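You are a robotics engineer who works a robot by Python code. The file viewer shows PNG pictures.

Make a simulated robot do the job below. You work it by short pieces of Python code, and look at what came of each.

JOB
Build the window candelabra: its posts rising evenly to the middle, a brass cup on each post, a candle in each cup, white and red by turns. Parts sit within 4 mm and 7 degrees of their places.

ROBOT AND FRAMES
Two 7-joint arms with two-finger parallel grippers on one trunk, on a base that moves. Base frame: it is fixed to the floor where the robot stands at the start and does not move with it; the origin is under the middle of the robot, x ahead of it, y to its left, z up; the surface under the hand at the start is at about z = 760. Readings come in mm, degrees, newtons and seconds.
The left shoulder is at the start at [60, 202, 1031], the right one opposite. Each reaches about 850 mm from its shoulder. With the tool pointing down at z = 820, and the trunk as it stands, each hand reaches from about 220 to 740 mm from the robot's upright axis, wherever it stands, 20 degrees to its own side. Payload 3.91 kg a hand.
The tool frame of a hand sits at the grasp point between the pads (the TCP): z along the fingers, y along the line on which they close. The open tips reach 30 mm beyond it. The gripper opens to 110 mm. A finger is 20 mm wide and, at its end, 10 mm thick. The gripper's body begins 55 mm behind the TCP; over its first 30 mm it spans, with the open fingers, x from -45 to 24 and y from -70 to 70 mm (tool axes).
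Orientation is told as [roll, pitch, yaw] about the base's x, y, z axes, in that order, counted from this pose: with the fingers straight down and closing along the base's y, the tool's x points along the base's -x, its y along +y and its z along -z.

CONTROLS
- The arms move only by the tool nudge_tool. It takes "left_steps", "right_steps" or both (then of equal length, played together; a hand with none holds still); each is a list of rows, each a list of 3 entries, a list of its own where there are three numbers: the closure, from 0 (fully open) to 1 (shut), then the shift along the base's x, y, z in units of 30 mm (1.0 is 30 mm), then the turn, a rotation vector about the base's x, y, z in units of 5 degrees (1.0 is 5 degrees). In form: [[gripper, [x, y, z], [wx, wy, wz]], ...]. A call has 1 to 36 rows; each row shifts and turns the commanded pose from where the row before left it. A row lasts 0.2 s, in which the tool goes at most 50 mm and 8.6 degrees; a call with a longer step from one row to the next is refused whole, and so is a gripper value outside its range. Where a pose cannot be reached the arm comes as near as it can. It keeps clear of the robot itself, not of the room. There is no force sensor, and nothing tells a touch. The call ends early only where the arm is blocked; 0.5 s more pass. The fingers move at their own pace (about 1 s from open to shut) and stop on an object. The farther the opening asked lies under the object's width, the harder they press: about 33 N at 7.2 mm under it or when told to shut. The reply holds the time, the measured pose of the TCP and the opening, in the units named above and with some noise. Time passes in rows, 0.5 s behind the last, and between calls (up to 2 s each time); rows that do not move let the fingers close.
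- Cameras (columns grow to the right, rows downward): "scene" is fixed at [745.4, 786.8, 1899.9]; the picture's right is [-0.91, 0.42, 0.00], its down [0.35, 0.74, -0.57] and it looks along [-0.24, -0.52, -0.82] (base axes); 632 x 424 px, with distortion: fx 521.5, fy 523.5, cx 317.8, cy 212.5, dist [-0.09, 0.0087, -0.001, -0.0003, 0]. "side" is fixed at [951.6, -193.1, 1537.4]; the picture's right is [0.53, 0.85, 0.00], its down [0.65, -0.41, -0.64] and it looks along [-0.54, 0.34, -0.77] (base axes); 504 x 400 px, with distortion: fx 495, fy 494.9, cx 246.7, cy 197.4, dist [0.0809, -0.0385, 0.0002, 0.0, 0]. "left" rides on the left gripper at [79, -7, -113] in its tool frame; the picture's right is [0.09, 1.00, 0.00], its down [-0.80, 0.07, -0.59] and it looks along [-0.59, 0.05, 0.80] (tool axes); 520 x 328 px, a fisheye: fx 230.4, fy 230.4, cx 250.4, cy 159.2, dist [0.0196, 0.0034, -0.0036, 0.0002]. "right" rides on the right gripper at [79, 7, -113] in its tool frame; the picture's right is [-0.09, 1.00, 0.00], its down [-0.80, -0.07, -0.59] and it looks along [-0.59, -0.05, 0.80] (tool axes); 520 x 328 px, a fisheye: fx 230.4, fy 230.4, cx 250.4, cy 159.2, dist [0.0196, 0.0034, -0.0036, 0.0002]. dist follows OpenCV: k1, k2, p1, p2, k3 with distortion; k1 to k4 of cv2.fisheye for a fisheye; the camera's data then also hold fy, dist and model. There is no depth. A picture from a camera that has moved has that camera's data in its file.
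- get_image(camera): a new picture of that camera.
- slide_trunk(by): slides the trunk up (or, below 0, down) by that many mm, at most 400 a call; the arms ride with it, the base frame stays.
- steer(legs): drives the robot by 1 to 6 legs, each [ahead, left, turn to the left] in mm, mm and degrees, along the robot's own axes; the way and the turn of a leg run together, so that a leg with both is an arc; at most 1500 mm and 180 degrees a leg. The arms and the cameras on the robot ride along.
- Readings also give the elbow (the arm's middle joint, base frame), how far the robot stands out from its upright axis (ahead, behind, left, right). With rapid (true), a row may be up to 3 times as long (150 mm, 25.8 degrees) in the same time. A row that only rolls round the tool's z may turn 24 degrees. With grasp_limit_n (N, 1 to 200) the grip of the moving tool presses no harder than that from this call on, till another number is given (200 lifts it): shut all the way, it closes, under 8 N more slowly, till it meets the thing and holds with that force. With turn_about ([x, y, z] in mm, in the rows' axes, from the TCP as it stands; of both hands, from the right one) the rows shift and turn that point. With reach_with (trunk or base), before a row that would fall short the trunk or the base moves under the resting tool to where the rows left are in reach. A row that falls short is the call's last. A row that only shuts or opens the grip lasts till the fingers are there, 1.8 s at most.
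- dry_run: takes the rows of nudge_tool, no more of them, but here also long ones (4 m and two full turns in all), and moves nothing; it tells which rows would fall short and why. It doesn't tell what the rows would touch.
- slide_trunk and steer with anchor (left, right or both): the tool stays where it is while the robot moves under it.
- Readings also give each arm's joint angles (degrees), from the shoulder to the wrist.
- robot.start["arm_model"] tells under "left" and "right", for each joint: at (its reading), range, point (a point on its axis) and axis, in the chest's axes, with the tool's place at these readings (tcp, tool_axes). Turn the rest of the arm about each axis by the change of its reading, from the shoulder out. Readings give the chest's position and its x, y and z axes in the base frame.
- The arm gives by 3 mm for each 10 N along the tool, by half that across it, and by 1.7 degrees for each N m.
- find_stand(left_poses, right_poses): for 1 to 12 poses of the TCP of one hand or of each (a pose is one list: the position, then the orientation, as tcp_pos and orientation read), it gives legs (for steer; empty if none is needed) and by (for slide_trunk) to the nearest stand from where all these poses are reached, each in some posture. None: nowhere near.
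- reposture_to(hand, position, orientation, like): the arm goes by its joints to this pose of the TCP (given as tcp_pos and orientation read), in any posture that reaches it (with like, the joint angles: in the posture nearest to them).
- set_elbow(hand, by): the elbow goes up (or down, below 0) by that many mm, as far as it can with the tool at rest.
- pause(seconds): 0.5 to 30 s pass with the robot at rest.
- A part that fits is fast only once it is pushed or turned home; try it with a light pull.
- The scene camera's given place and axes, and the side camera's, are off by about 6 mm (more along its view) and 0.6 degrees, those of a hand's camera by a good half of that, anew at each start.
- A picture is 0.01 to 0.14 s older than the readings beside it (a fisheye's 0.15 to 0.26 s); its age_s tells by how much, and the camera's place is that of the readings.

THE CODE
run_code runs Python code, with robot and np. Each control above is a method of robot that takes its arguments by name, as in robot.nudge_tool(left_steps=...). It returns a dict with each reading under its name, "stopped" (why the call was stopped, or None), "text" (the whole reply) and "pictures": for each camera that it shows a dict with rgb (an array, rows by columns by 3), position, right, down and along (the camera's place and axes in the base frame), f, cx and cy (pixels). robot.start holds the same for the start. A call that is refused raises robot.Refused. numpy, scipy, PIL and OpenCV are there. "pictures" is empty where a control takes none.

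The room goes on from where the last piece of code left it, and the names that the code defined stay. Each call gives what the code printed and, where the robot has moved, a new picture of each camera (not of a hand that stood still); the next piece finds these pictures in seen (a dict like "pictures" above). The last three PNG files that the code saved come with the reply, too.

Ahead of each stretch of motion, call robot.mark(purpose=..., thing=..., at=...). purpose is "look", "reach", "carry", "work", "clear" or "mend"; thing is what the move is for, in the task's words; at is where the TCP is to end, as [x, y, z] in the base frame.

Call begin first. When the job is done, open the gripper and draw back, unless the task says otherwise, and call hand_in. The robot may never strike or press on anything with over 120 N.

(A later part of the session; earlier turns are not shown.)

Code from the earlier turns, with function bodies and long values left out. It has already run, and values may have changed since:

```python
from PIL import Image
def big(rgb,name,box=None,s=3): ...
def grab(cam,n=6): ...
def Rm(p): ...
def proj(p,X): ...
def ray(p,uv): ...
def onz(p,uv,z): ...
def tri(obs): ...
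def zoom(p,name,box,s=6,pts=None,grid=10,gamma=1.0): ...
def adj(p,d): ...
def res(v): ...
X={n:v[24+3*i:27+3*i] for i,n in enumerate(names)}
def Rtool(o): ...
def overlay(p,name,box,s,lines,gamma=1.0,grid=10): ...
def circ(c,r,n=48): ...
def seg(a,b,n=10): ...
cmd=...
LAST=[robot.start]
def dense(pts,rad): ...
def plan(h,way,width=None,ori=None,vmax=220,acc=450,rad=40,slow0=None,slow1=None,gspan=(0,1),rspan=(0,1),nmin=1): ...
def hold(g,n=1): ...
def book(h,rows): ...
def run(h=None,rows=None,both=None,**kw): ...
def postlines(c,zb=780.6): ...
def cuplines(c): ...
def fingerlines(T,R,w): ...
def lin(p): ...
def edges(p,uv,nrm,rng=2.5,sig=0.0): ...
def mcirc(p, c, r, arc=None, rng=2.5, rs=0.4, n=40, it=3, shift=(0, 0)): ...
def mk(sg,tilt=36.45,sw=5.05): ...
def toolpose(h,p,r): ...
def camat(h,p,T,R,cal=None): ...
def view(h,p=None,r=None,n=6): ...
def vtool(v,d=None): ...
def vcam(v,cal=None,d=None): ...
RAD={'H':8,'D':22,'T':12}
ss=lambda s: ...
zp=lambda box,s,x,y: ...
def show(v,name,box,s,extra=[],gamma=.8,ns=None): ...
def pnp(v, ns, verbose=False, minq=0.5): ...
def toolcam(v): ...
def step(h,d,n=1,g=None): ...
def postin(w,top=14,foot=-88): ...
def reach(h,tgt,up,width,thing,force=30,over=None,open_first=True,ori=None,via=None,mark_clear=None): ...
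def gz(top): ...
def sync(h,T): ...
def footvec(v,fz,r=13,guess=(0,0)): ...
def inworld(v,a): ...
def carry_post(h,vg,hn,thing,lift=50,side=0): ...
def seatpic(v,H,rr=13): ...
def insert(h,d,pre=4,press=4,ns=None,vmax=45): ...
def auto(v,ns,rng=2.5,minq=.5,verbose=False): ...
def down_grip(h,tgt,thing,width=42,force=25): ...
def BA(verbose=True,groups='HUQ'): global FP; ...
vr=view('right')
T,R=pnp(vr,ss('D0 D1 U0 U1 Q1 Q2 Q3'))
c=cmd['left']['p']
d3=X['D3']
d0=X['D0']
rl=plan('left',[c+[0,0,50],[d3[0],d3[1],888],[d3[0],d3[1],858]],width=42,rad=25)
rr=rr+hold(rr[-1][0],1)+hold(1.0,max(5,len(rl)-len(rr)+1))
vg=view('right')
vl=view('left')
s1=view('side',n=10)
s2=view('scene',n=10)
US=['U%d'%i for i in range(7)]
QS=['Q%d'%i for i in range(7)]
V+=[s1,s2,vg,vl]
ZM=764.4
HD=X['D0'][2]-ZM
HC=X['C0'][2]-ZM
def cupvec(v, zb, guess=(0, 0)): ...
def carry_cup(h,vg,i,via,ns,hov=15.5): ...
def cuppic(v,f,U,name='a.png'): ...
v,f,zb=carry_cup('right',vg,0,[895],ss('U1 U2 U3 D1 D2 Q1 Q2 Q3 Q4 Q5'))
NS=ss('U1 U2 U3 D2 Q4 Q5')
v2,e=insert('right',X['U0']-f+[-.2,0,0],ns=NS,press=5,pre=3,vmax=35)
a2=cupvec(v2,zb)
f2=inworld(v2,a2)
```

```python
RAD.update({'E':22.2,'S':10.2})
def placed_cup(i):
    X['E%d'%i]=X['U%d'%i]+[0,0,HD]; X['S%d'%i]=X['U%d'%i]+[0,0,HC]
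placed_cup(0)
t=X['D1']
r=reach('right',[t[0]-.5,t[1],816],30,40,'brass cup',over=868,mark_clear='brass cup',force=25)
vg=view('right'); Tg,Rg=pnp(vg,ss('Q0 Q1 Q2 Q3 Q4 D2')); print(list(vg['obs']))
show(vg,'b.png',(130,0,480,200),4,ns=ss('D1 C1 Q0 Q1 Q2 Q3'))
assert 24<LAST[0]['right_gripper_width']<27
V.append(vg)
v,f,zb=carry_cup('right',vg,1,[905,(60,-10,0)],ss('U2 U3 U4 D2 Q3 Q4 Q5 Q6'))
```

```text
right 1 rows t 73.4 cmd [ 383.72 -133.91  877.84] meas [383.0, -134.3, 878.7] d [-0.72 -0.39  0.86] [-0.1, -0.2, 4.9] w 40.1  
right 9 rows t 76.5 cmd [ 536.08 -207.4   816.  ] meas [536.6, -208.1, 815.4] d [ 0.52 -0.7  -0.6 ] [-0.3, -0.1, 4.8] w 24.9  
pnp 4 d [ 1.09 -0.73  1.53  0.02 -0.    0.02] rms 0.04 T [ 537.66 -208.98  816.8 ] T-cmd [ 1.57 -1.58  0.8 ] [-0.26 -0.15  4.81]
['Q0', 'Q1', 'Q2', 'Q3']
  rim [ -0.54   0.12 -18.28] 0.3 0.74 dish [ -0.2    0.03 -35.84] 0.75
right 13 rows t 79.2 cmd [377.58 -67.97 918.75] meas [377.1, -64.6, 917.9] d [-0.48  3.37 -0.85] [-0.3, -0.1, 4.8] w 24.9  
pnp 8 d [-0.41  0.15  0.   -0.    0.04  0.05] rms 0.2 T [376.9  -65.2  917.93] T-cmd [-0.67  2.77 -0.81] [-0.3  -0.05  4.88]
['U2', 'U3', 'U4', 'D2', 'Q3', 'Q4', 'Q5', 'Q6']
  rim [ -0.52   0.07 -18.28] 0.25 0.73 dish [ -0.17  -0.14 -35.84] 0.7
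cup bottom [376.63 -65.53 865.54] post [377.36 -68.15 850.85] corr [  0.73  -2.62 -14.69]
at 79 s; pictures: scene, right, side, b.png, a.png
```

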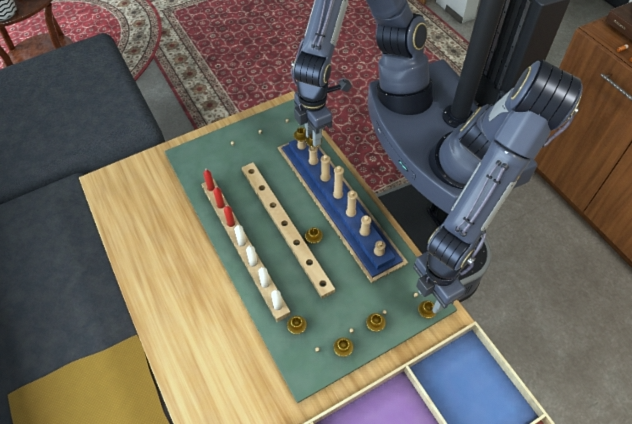

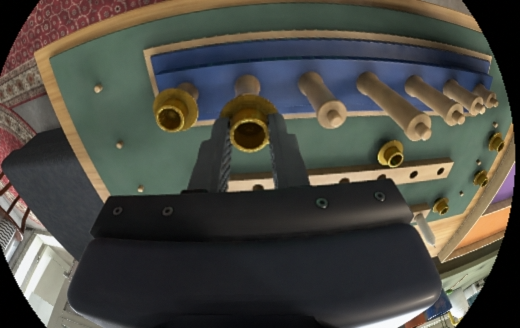

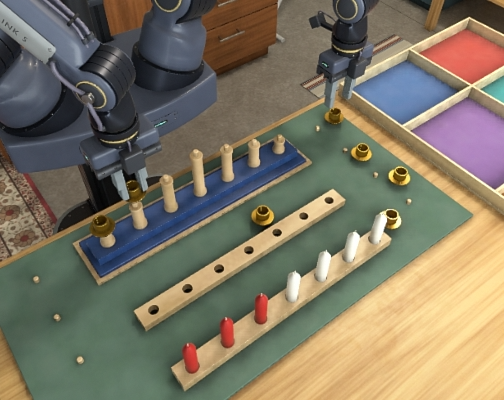

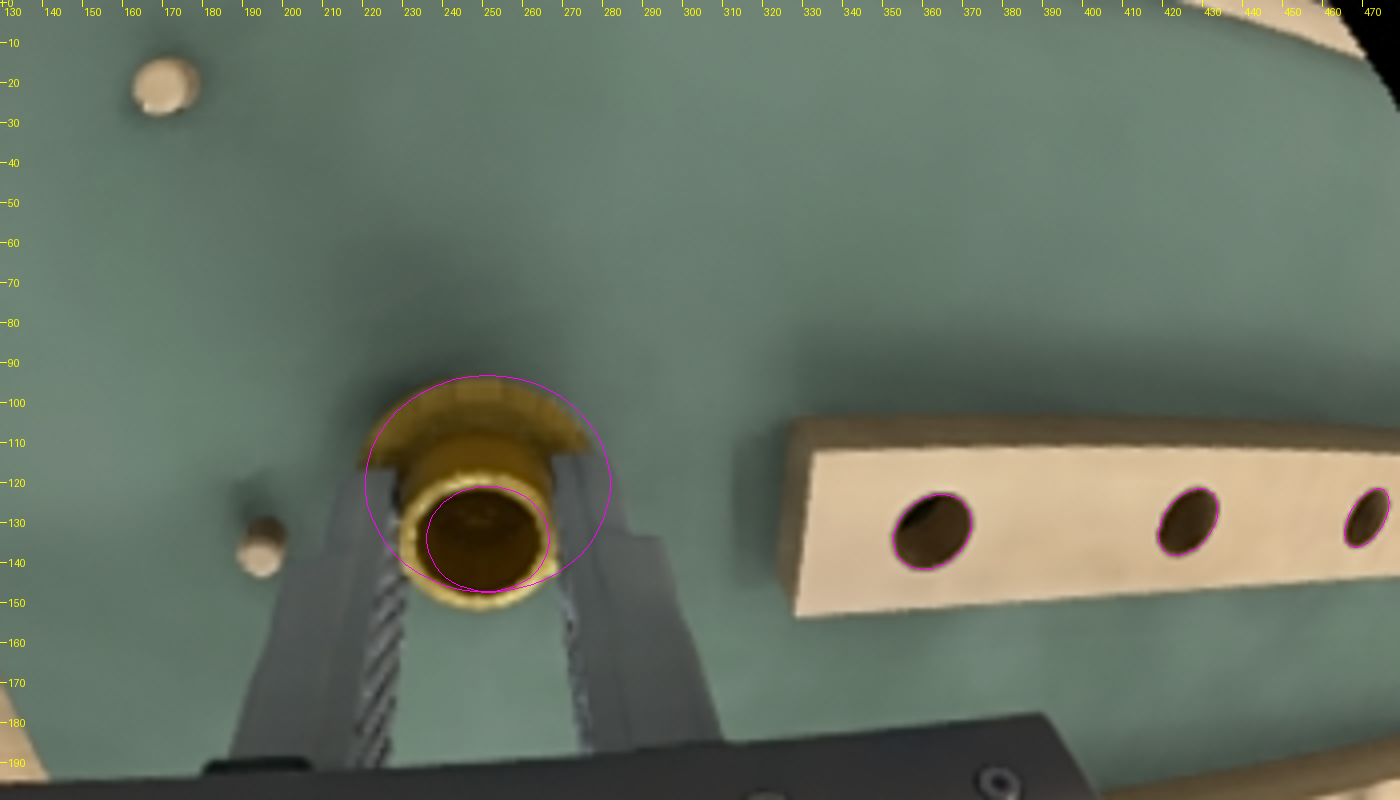

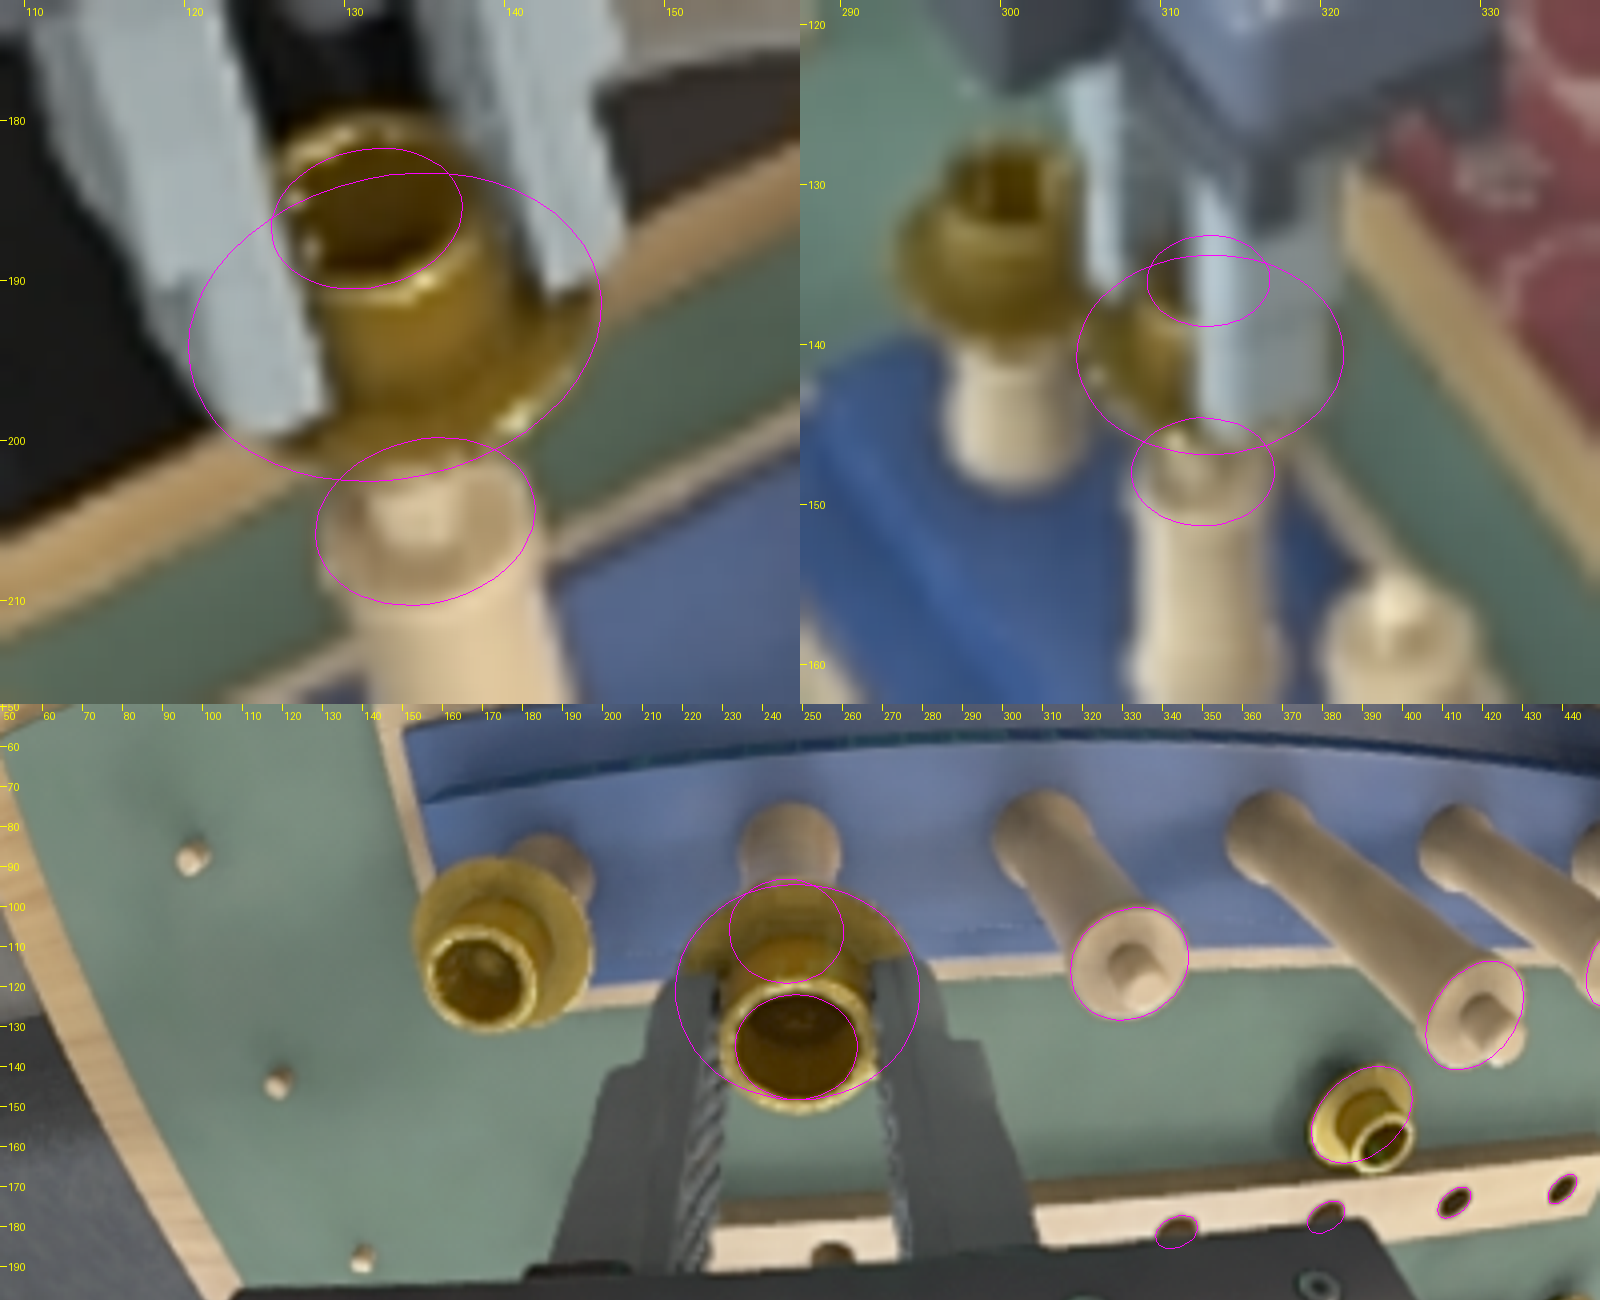

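```python
V.append(v)
def refine(h,d,dz,ns,meas,tgt):
    run(h,step(h,[d[0],d[1],-dz],1)+hold(1,2))
    v=view(h); T,R=pnp(v,ns,minq=.45); sync(h,T); f=inworld(v,meas(v)); print('corr now',tgt-f)
    return v,f
NS=ss('U2 U3 U4 D2 Q4 Q5 Q6')
v,f=refine('right',[.7,-2.0],2.5,NS,lambda v:cupvec(v,zb),X['U1'])
assert np.hypot(*(X['U1']-f)[:2])<1.5
v2,e=insert('right',X['U1']-f,ns=NS,press=3,pre=1.5,vmax=35)
a2=cupvec(v2,zb); f2=inworld(v2,a2); print(f2,X['U1']); cuppic(v2,f2,X['U1'])
```

```text
right 3 rows t 79.9 cmd [377.6  -67.2  915.43] meas [376.7, -66.6, 915.8] d [-0.9   0.6   0.37] [-0.3, -0.1, 4.8] w 24.9  
pnp 7 d [-0.16  0.31  0.27  0.02  0.04  0.04] rms 0.19 T [377.48 -66.93 915.92] T-cmd [-0.12  0.27  0.49] [-0.28 -0.08  4.89]
  rim [ -0.5    0.08 -18.28] 0.28 0.73 dish [ -0.19  -0.15 -35.84] 0.71
corr now [  0.13  -0.91 -12.67]
right 5 rows t 81.2 cmd [377.61 -67.84 902.75] meas [378.0, -68.9, 903.1] d [ 0.39 -1.06  0.35] [-0.3, -0.1, 4.8] w 24.7  
pnp 6 d [-0.88 -0.3  -1.45 -0.04  0.04  0.04] rms 0.19 T [377.02 -68.94 901.3 ] T-cmd [-0.59 -1.1  -1.45] [-0.32 -0.08  4.86]
TCP - expected seat [-0.59 -1.1  -1.95]
  rim [ -0.48   0.06 -18.28] 0.55 0.63 dish [  0.26  -0.09 -35.84] 0.61
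[377.   -69.25 848.9 ] [377.36 -68.15 850.85]
at 81 s; pictures: scene, right, side, a.png
```

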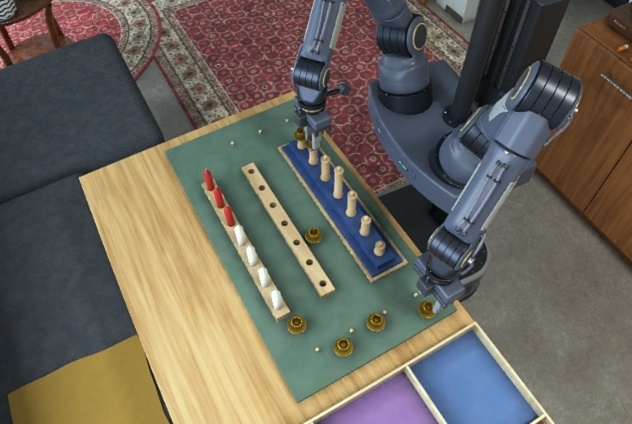

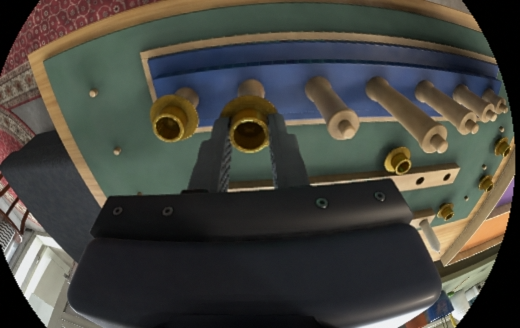

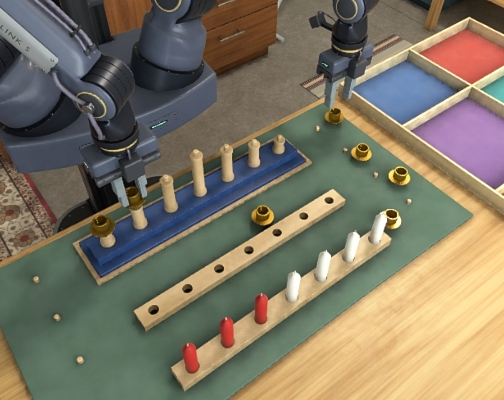

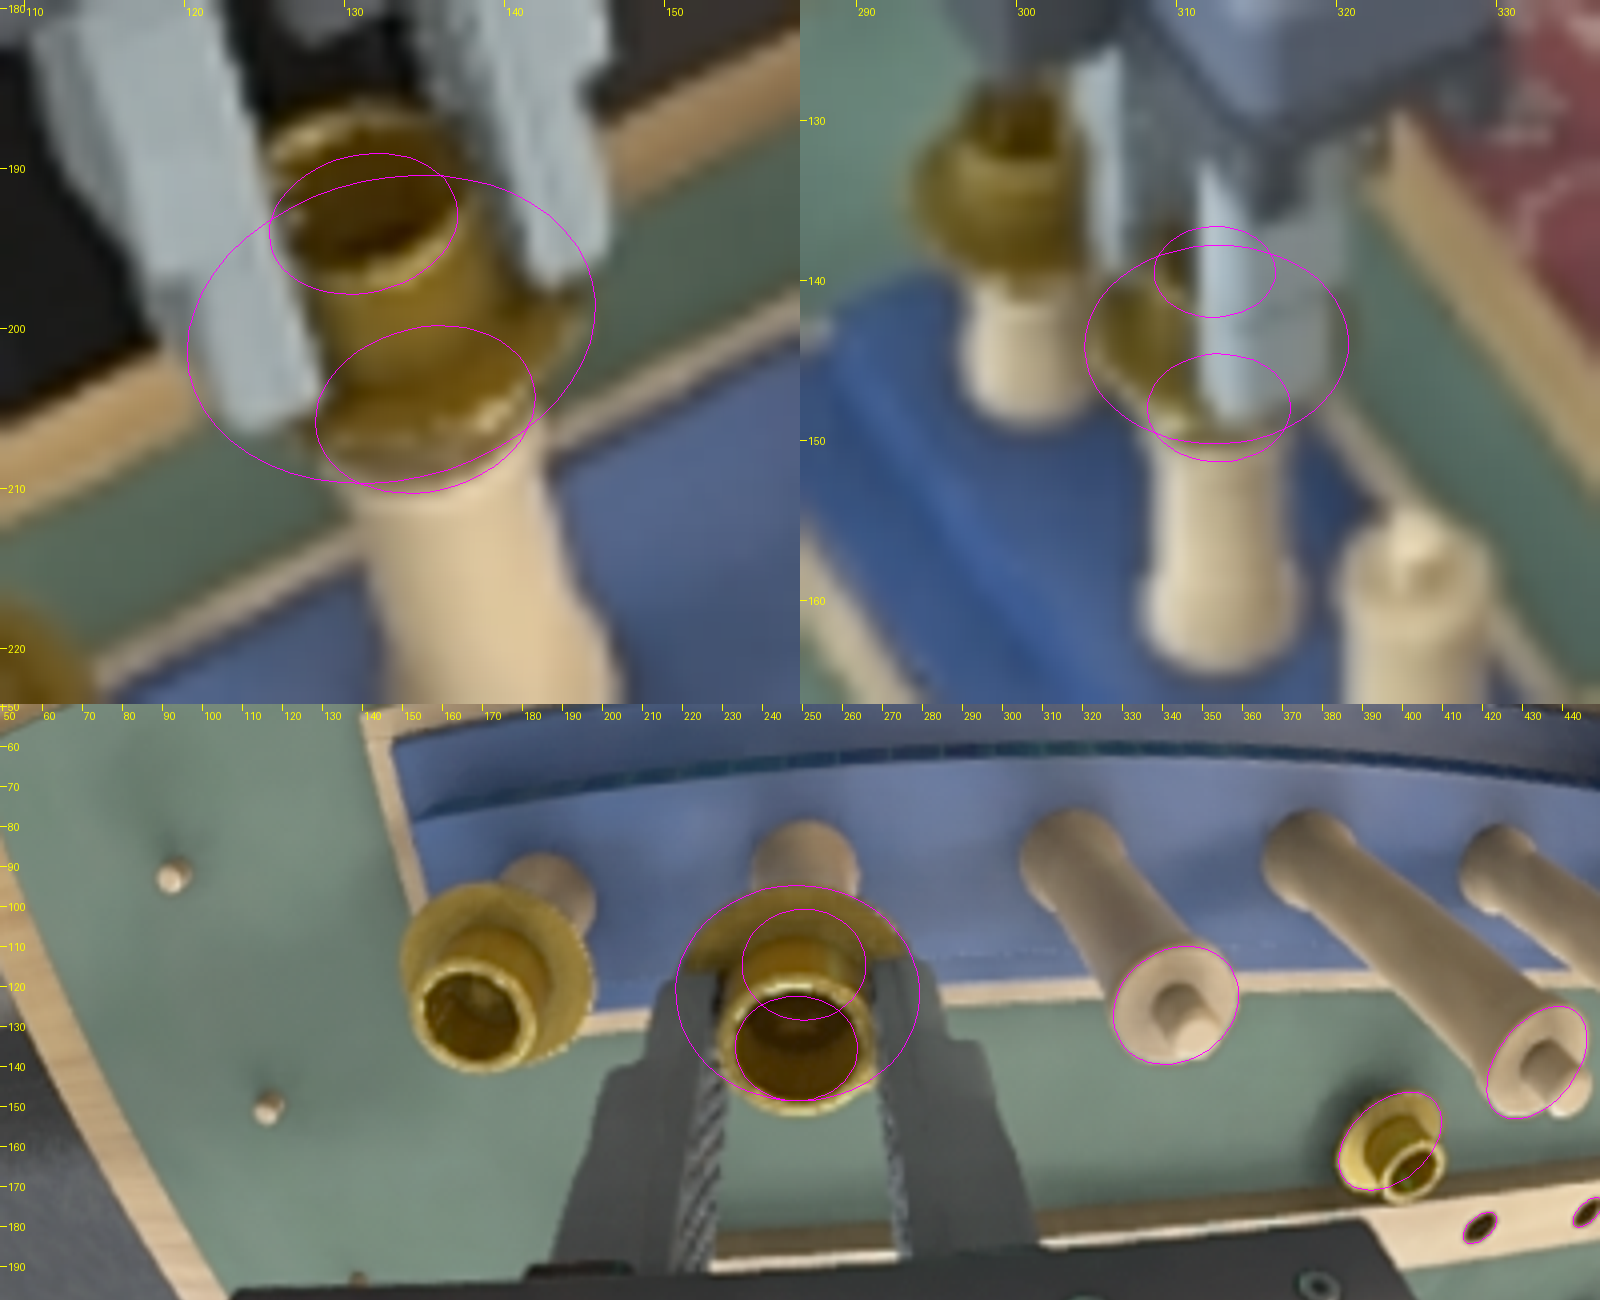

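```python
im=Image.new('RGB',(3*540,600))
for i,w in enumerate([V[-1],v,v2]): im.paste(zoom(w['p'],None,(219,88,279,155),9,gamma=.6),(540*i,0))
im.save('a.png')
sv=view('side',n=12); L=[]
for i in (0,1):
    U=X['U%d'%i]; L+=[circ(U+[0,0,HD],22),circ(U+[0,0,HC],10),circ(U,12)]
overlay(vcam(sv),'b.png',(80,175,160,250),18,L,gamma=.7)
zoom(sv['p'],'c.png',(80,175,160,250),18,gamma=.7)
```

```text
at 81 s; pictures: a.png, b.png, c.png
```

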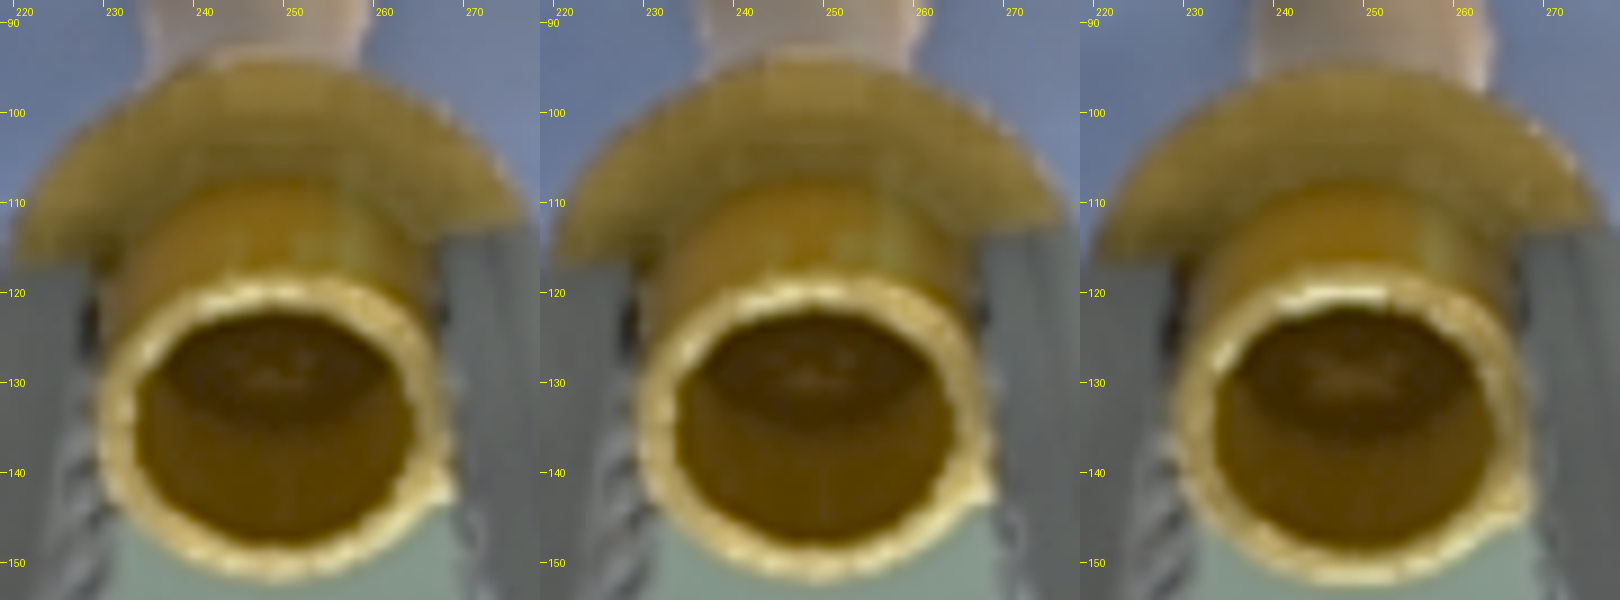

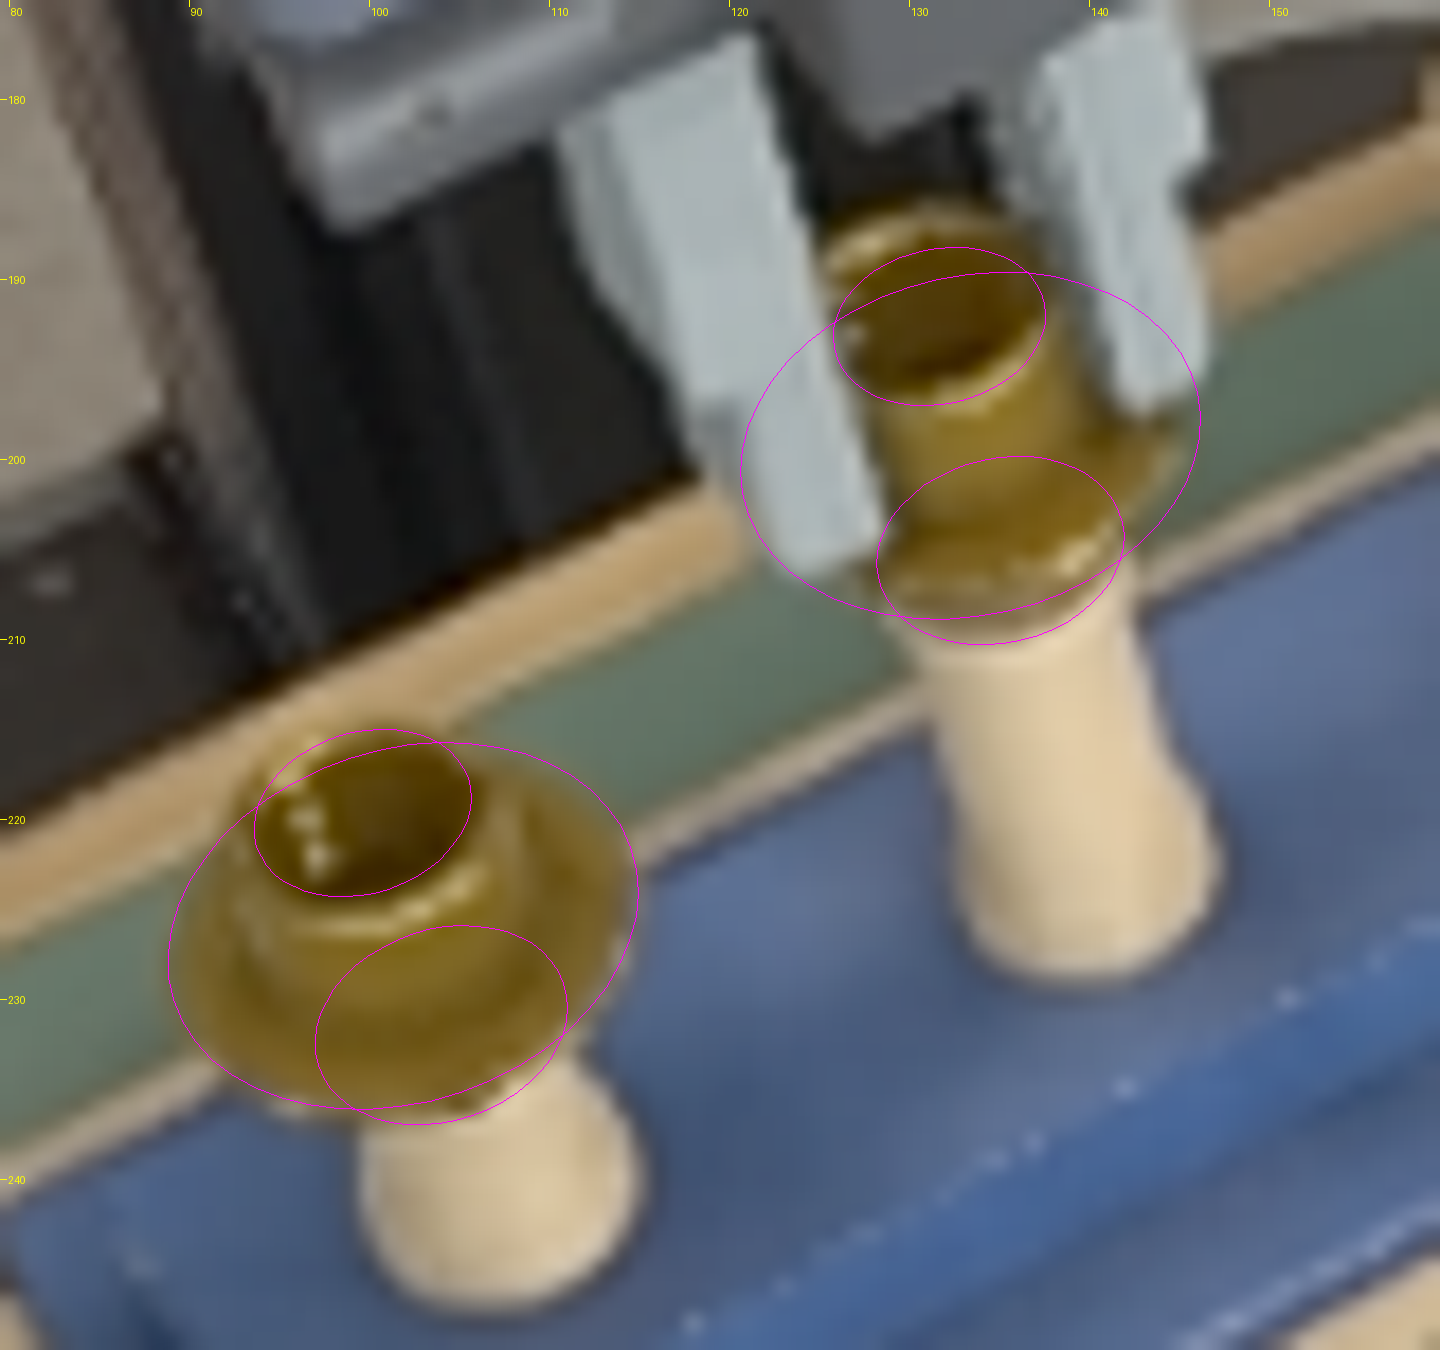

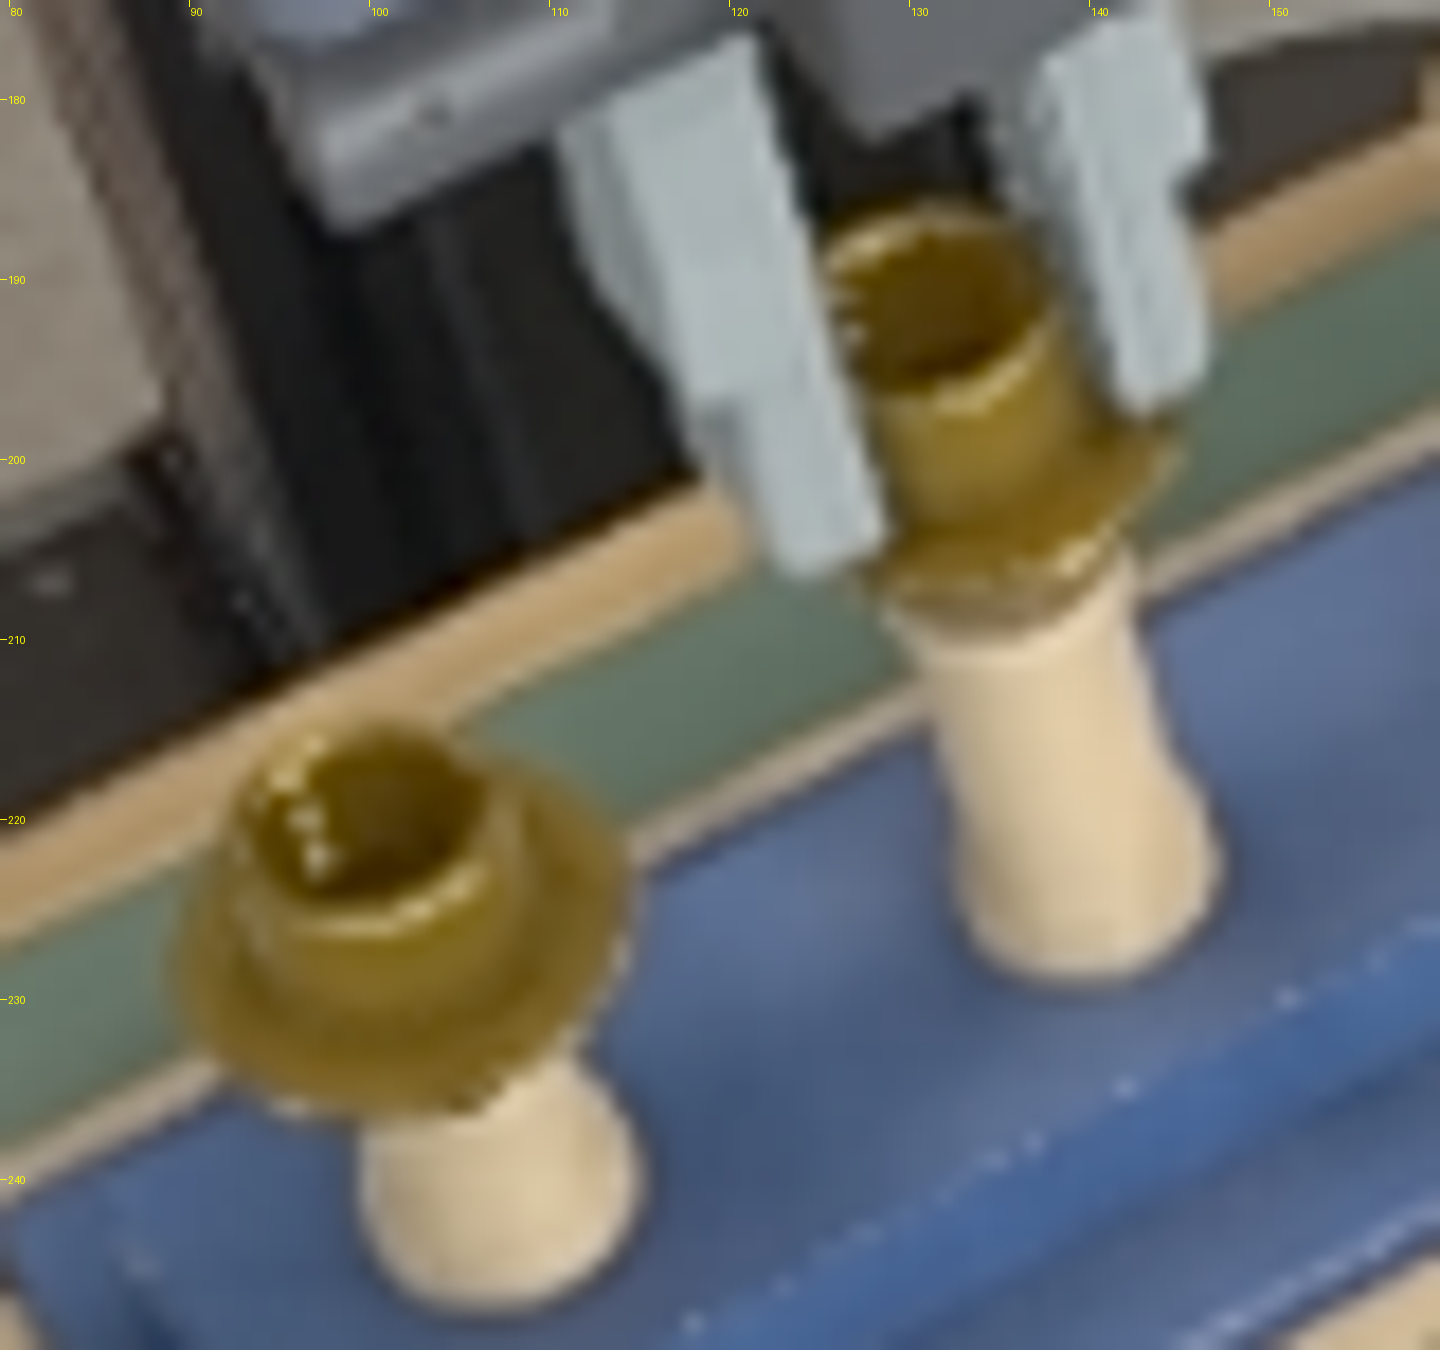

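```python
robot.mark(purpose='clear',thing='brass cup',at=[377.5,-68,930])
run('right',hold(1-40/110))
v3=view('right'); pnp(v3,ss('U2 U3 U4 D2 Q4 Q5 Q6'),minq=.45)
sv=view('side',n=12); sc=view('scene',n=12); placed_cup(1)
def fitcup(i,views,verbose=True):
    out=[]
    for n in ['E%d'%i,'S%d'%i]:
        ob=[]
        for w in views:
            p=vcam(w); u,x,q,sd=mcirc(p,X[n],RAD[n[0]],rng=2.5)
            if q>.42: ob.append((p,u))
        if len(ob)>1:
            P,e=tri(ob); out.append(P)
            if verbose: print(n,P,'vs post',P-X['U%d'%i],len(ob),e)
    return out
fitcup(0,[V[-1],v,v3,sv,sc]); fitcup(1,[v3,sv])
L=[]
for i in (0,1):
    U=X['U%d'%i]; L+=[circ(U+[0,0,HD],22),circ(U+[0,0,HC],10),circ(U,12)]
overlay(vcam(sv),'b.png',(80,175,160,250),16,L,gamma=.7)
overlay(vcam(v3),'a.png',(140,70,300,170),9,L,gamma=.7)
```

```text
right 1 rows t 82.0 cmd [377.61 -67.84 902.75] meas [375.4, -67.0, 904.0] d [-2.21  0.84  1.25] [-0.3, -0.2, 4.8] w 39.7  
pnp 6 d [-0.1  -0.62 -0.11 -0.02  0.03  0.03] rms 0.17 T [376.57 -68.33 903.19] T-cmd [-1.04 -0.49  0.44] [-0.32 -0.15  4.85]
E0 [ 382.48 -133.72  842.6 ] vs post [-1.36  0.22 15.78] 5 [array([-0.3, -0.3]), array([-0.2, -0.2]), array([-0.6, -0.2]), array([ 0.3, -0.6]), array([-0.4,  0.3])]
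S0 [ 383.81 -134.    858.67] vs post [-0.03 -0.07 31.84] 5 [array([0. , 0.3]), array([-0.1,  0.3]), array([-0.2,  0.6]), array([-0.3,  0.2]), array([0.4, 0.2])]
S1 [377.96 -67.49 883.7 ] vs post [ 0.61  0.66 32.85] 2 [array([0.1, 0. ]), array([-0.,  0.])]
at 82 s; pictures: scene, right, side, b.png, a.png
```

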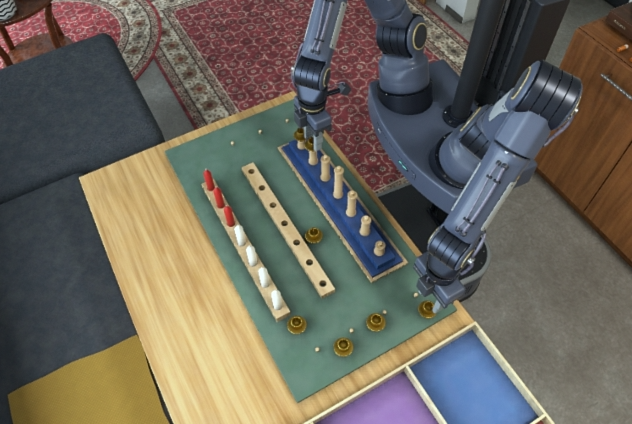

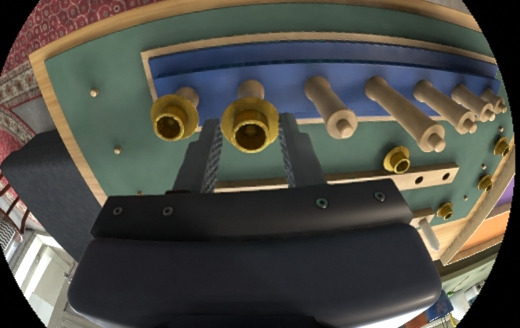

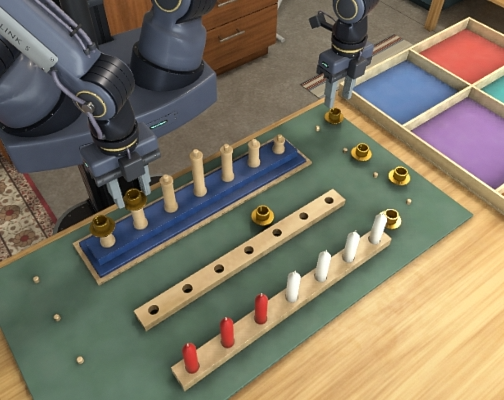

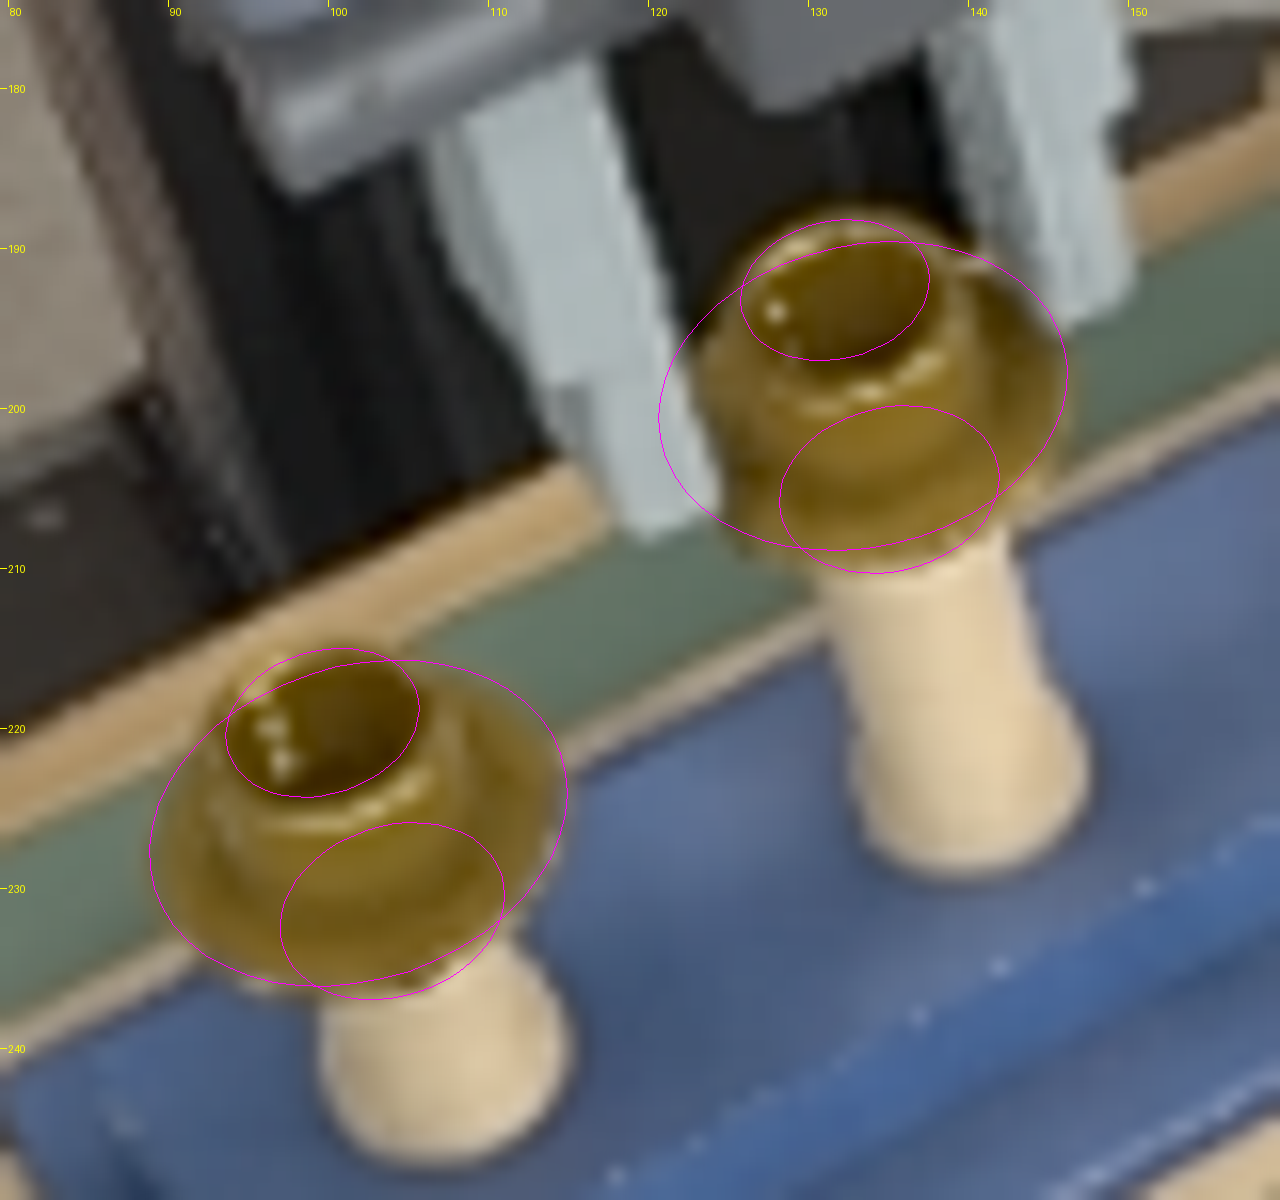

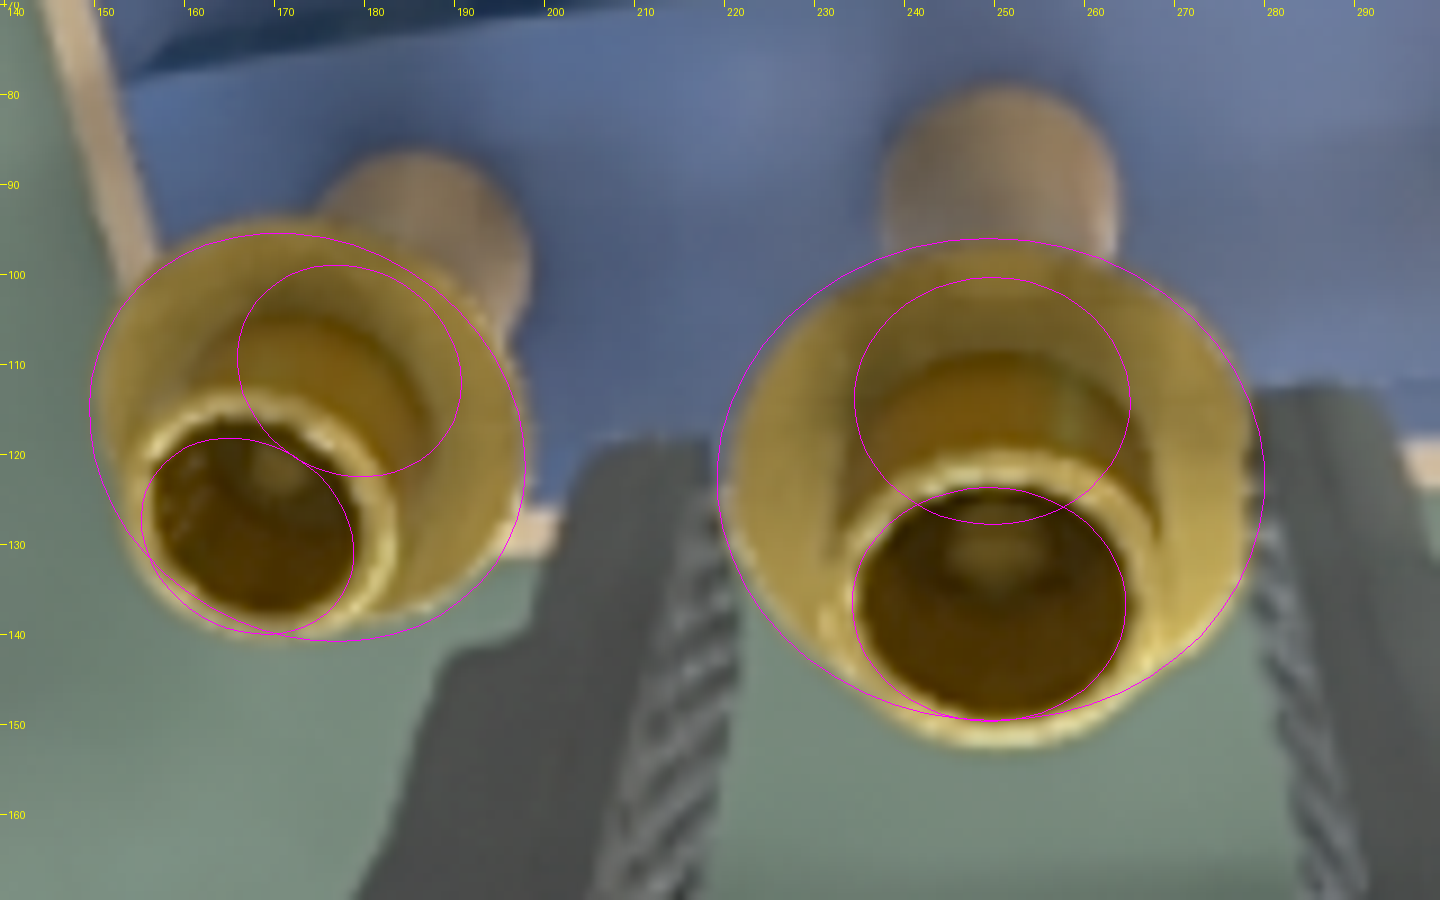

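```python
sync('right',vtool(v3)[0])
t=X['D2']
r=reach('right',[t[0]-.3,t[1]-.3,816],32,40,'brass cup',over=870,open_first=False,force=25,via=[[440,-45,930]])
vg=view('right'); Tg,Rg=pnp(vg,ss('Q0 Q1 Q2 Q3 Q5 Q6 D4 D5 D6')); print(list(vg['obs']))
show(vg,'b.png',(60,0,460,200),4,ns=ss('D2 C2 Q0 Q1 Q2 Q3 Q5 Q6'))
assert 24<LAST[0]['right_gripper_width']<27
V.append(vg)
v,f,zb=carry_cup('right',vg,2,[915,(70,12,0)],ss('U3 U4 U5 Q0 Q1 Q3 Q4 Q5 Q6 D4 D3'),hov=14.5)
```

```text
right 12 rows t 85.8 cmd [472.25 141.84 816.  ] meas [473.2, 140.4, 816.1] d [ 0.95 -1.44  0.1 ] [0.0, -0.2, 4.7] w 25.3  
pnp 6 d [-0.13  0.3  -0.05 -0.1  -0.    0.07] rms 0.05 T [473.18 140.69 815.84] T-cmd [ 0.93 -1.14 -0.16] [-0.17 -0.19  4.84]
['Q0', 'Q1', 'Q2', 'Q3', 'Q5', 'Q6']
  rim [ -0.16   0.15 -17.33] 0.21 0.81 dish [  0.22   0.14 -34.89] 0.8
right 12 rows t 88.3 cmd [371.86  -2.   940.92] meas [371.6, -1.4, 940.2] d [-0.26  0.6  -0.72] [0.0, -0.2, 4.7] w 25.3  
pnp 8 d [ 0.27 -0.59  0.95 -0.04  0.03  0.08] rms 0.15 T [371.79  -1.89 940.87] T-cmd [-0.06  0.11 -0.05] [-0.13 -0.13  4.82]
['U3', 'U4', 'U5', 'Q0', 'Q4', 'Q5', 'Q6', 'D4']
  rim [ -0.1    0.16 -17.33] 0.16 0.79 dish [  0.34  -0.07 -34.89] 0.65
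cup bottom [372.04  -1.95 889.43] post [372.06  -1.99 874.98] corr [  0.02  -0.04 -14.45]
at 88 s; pictures: scene, right, side, b.png, a.png
```

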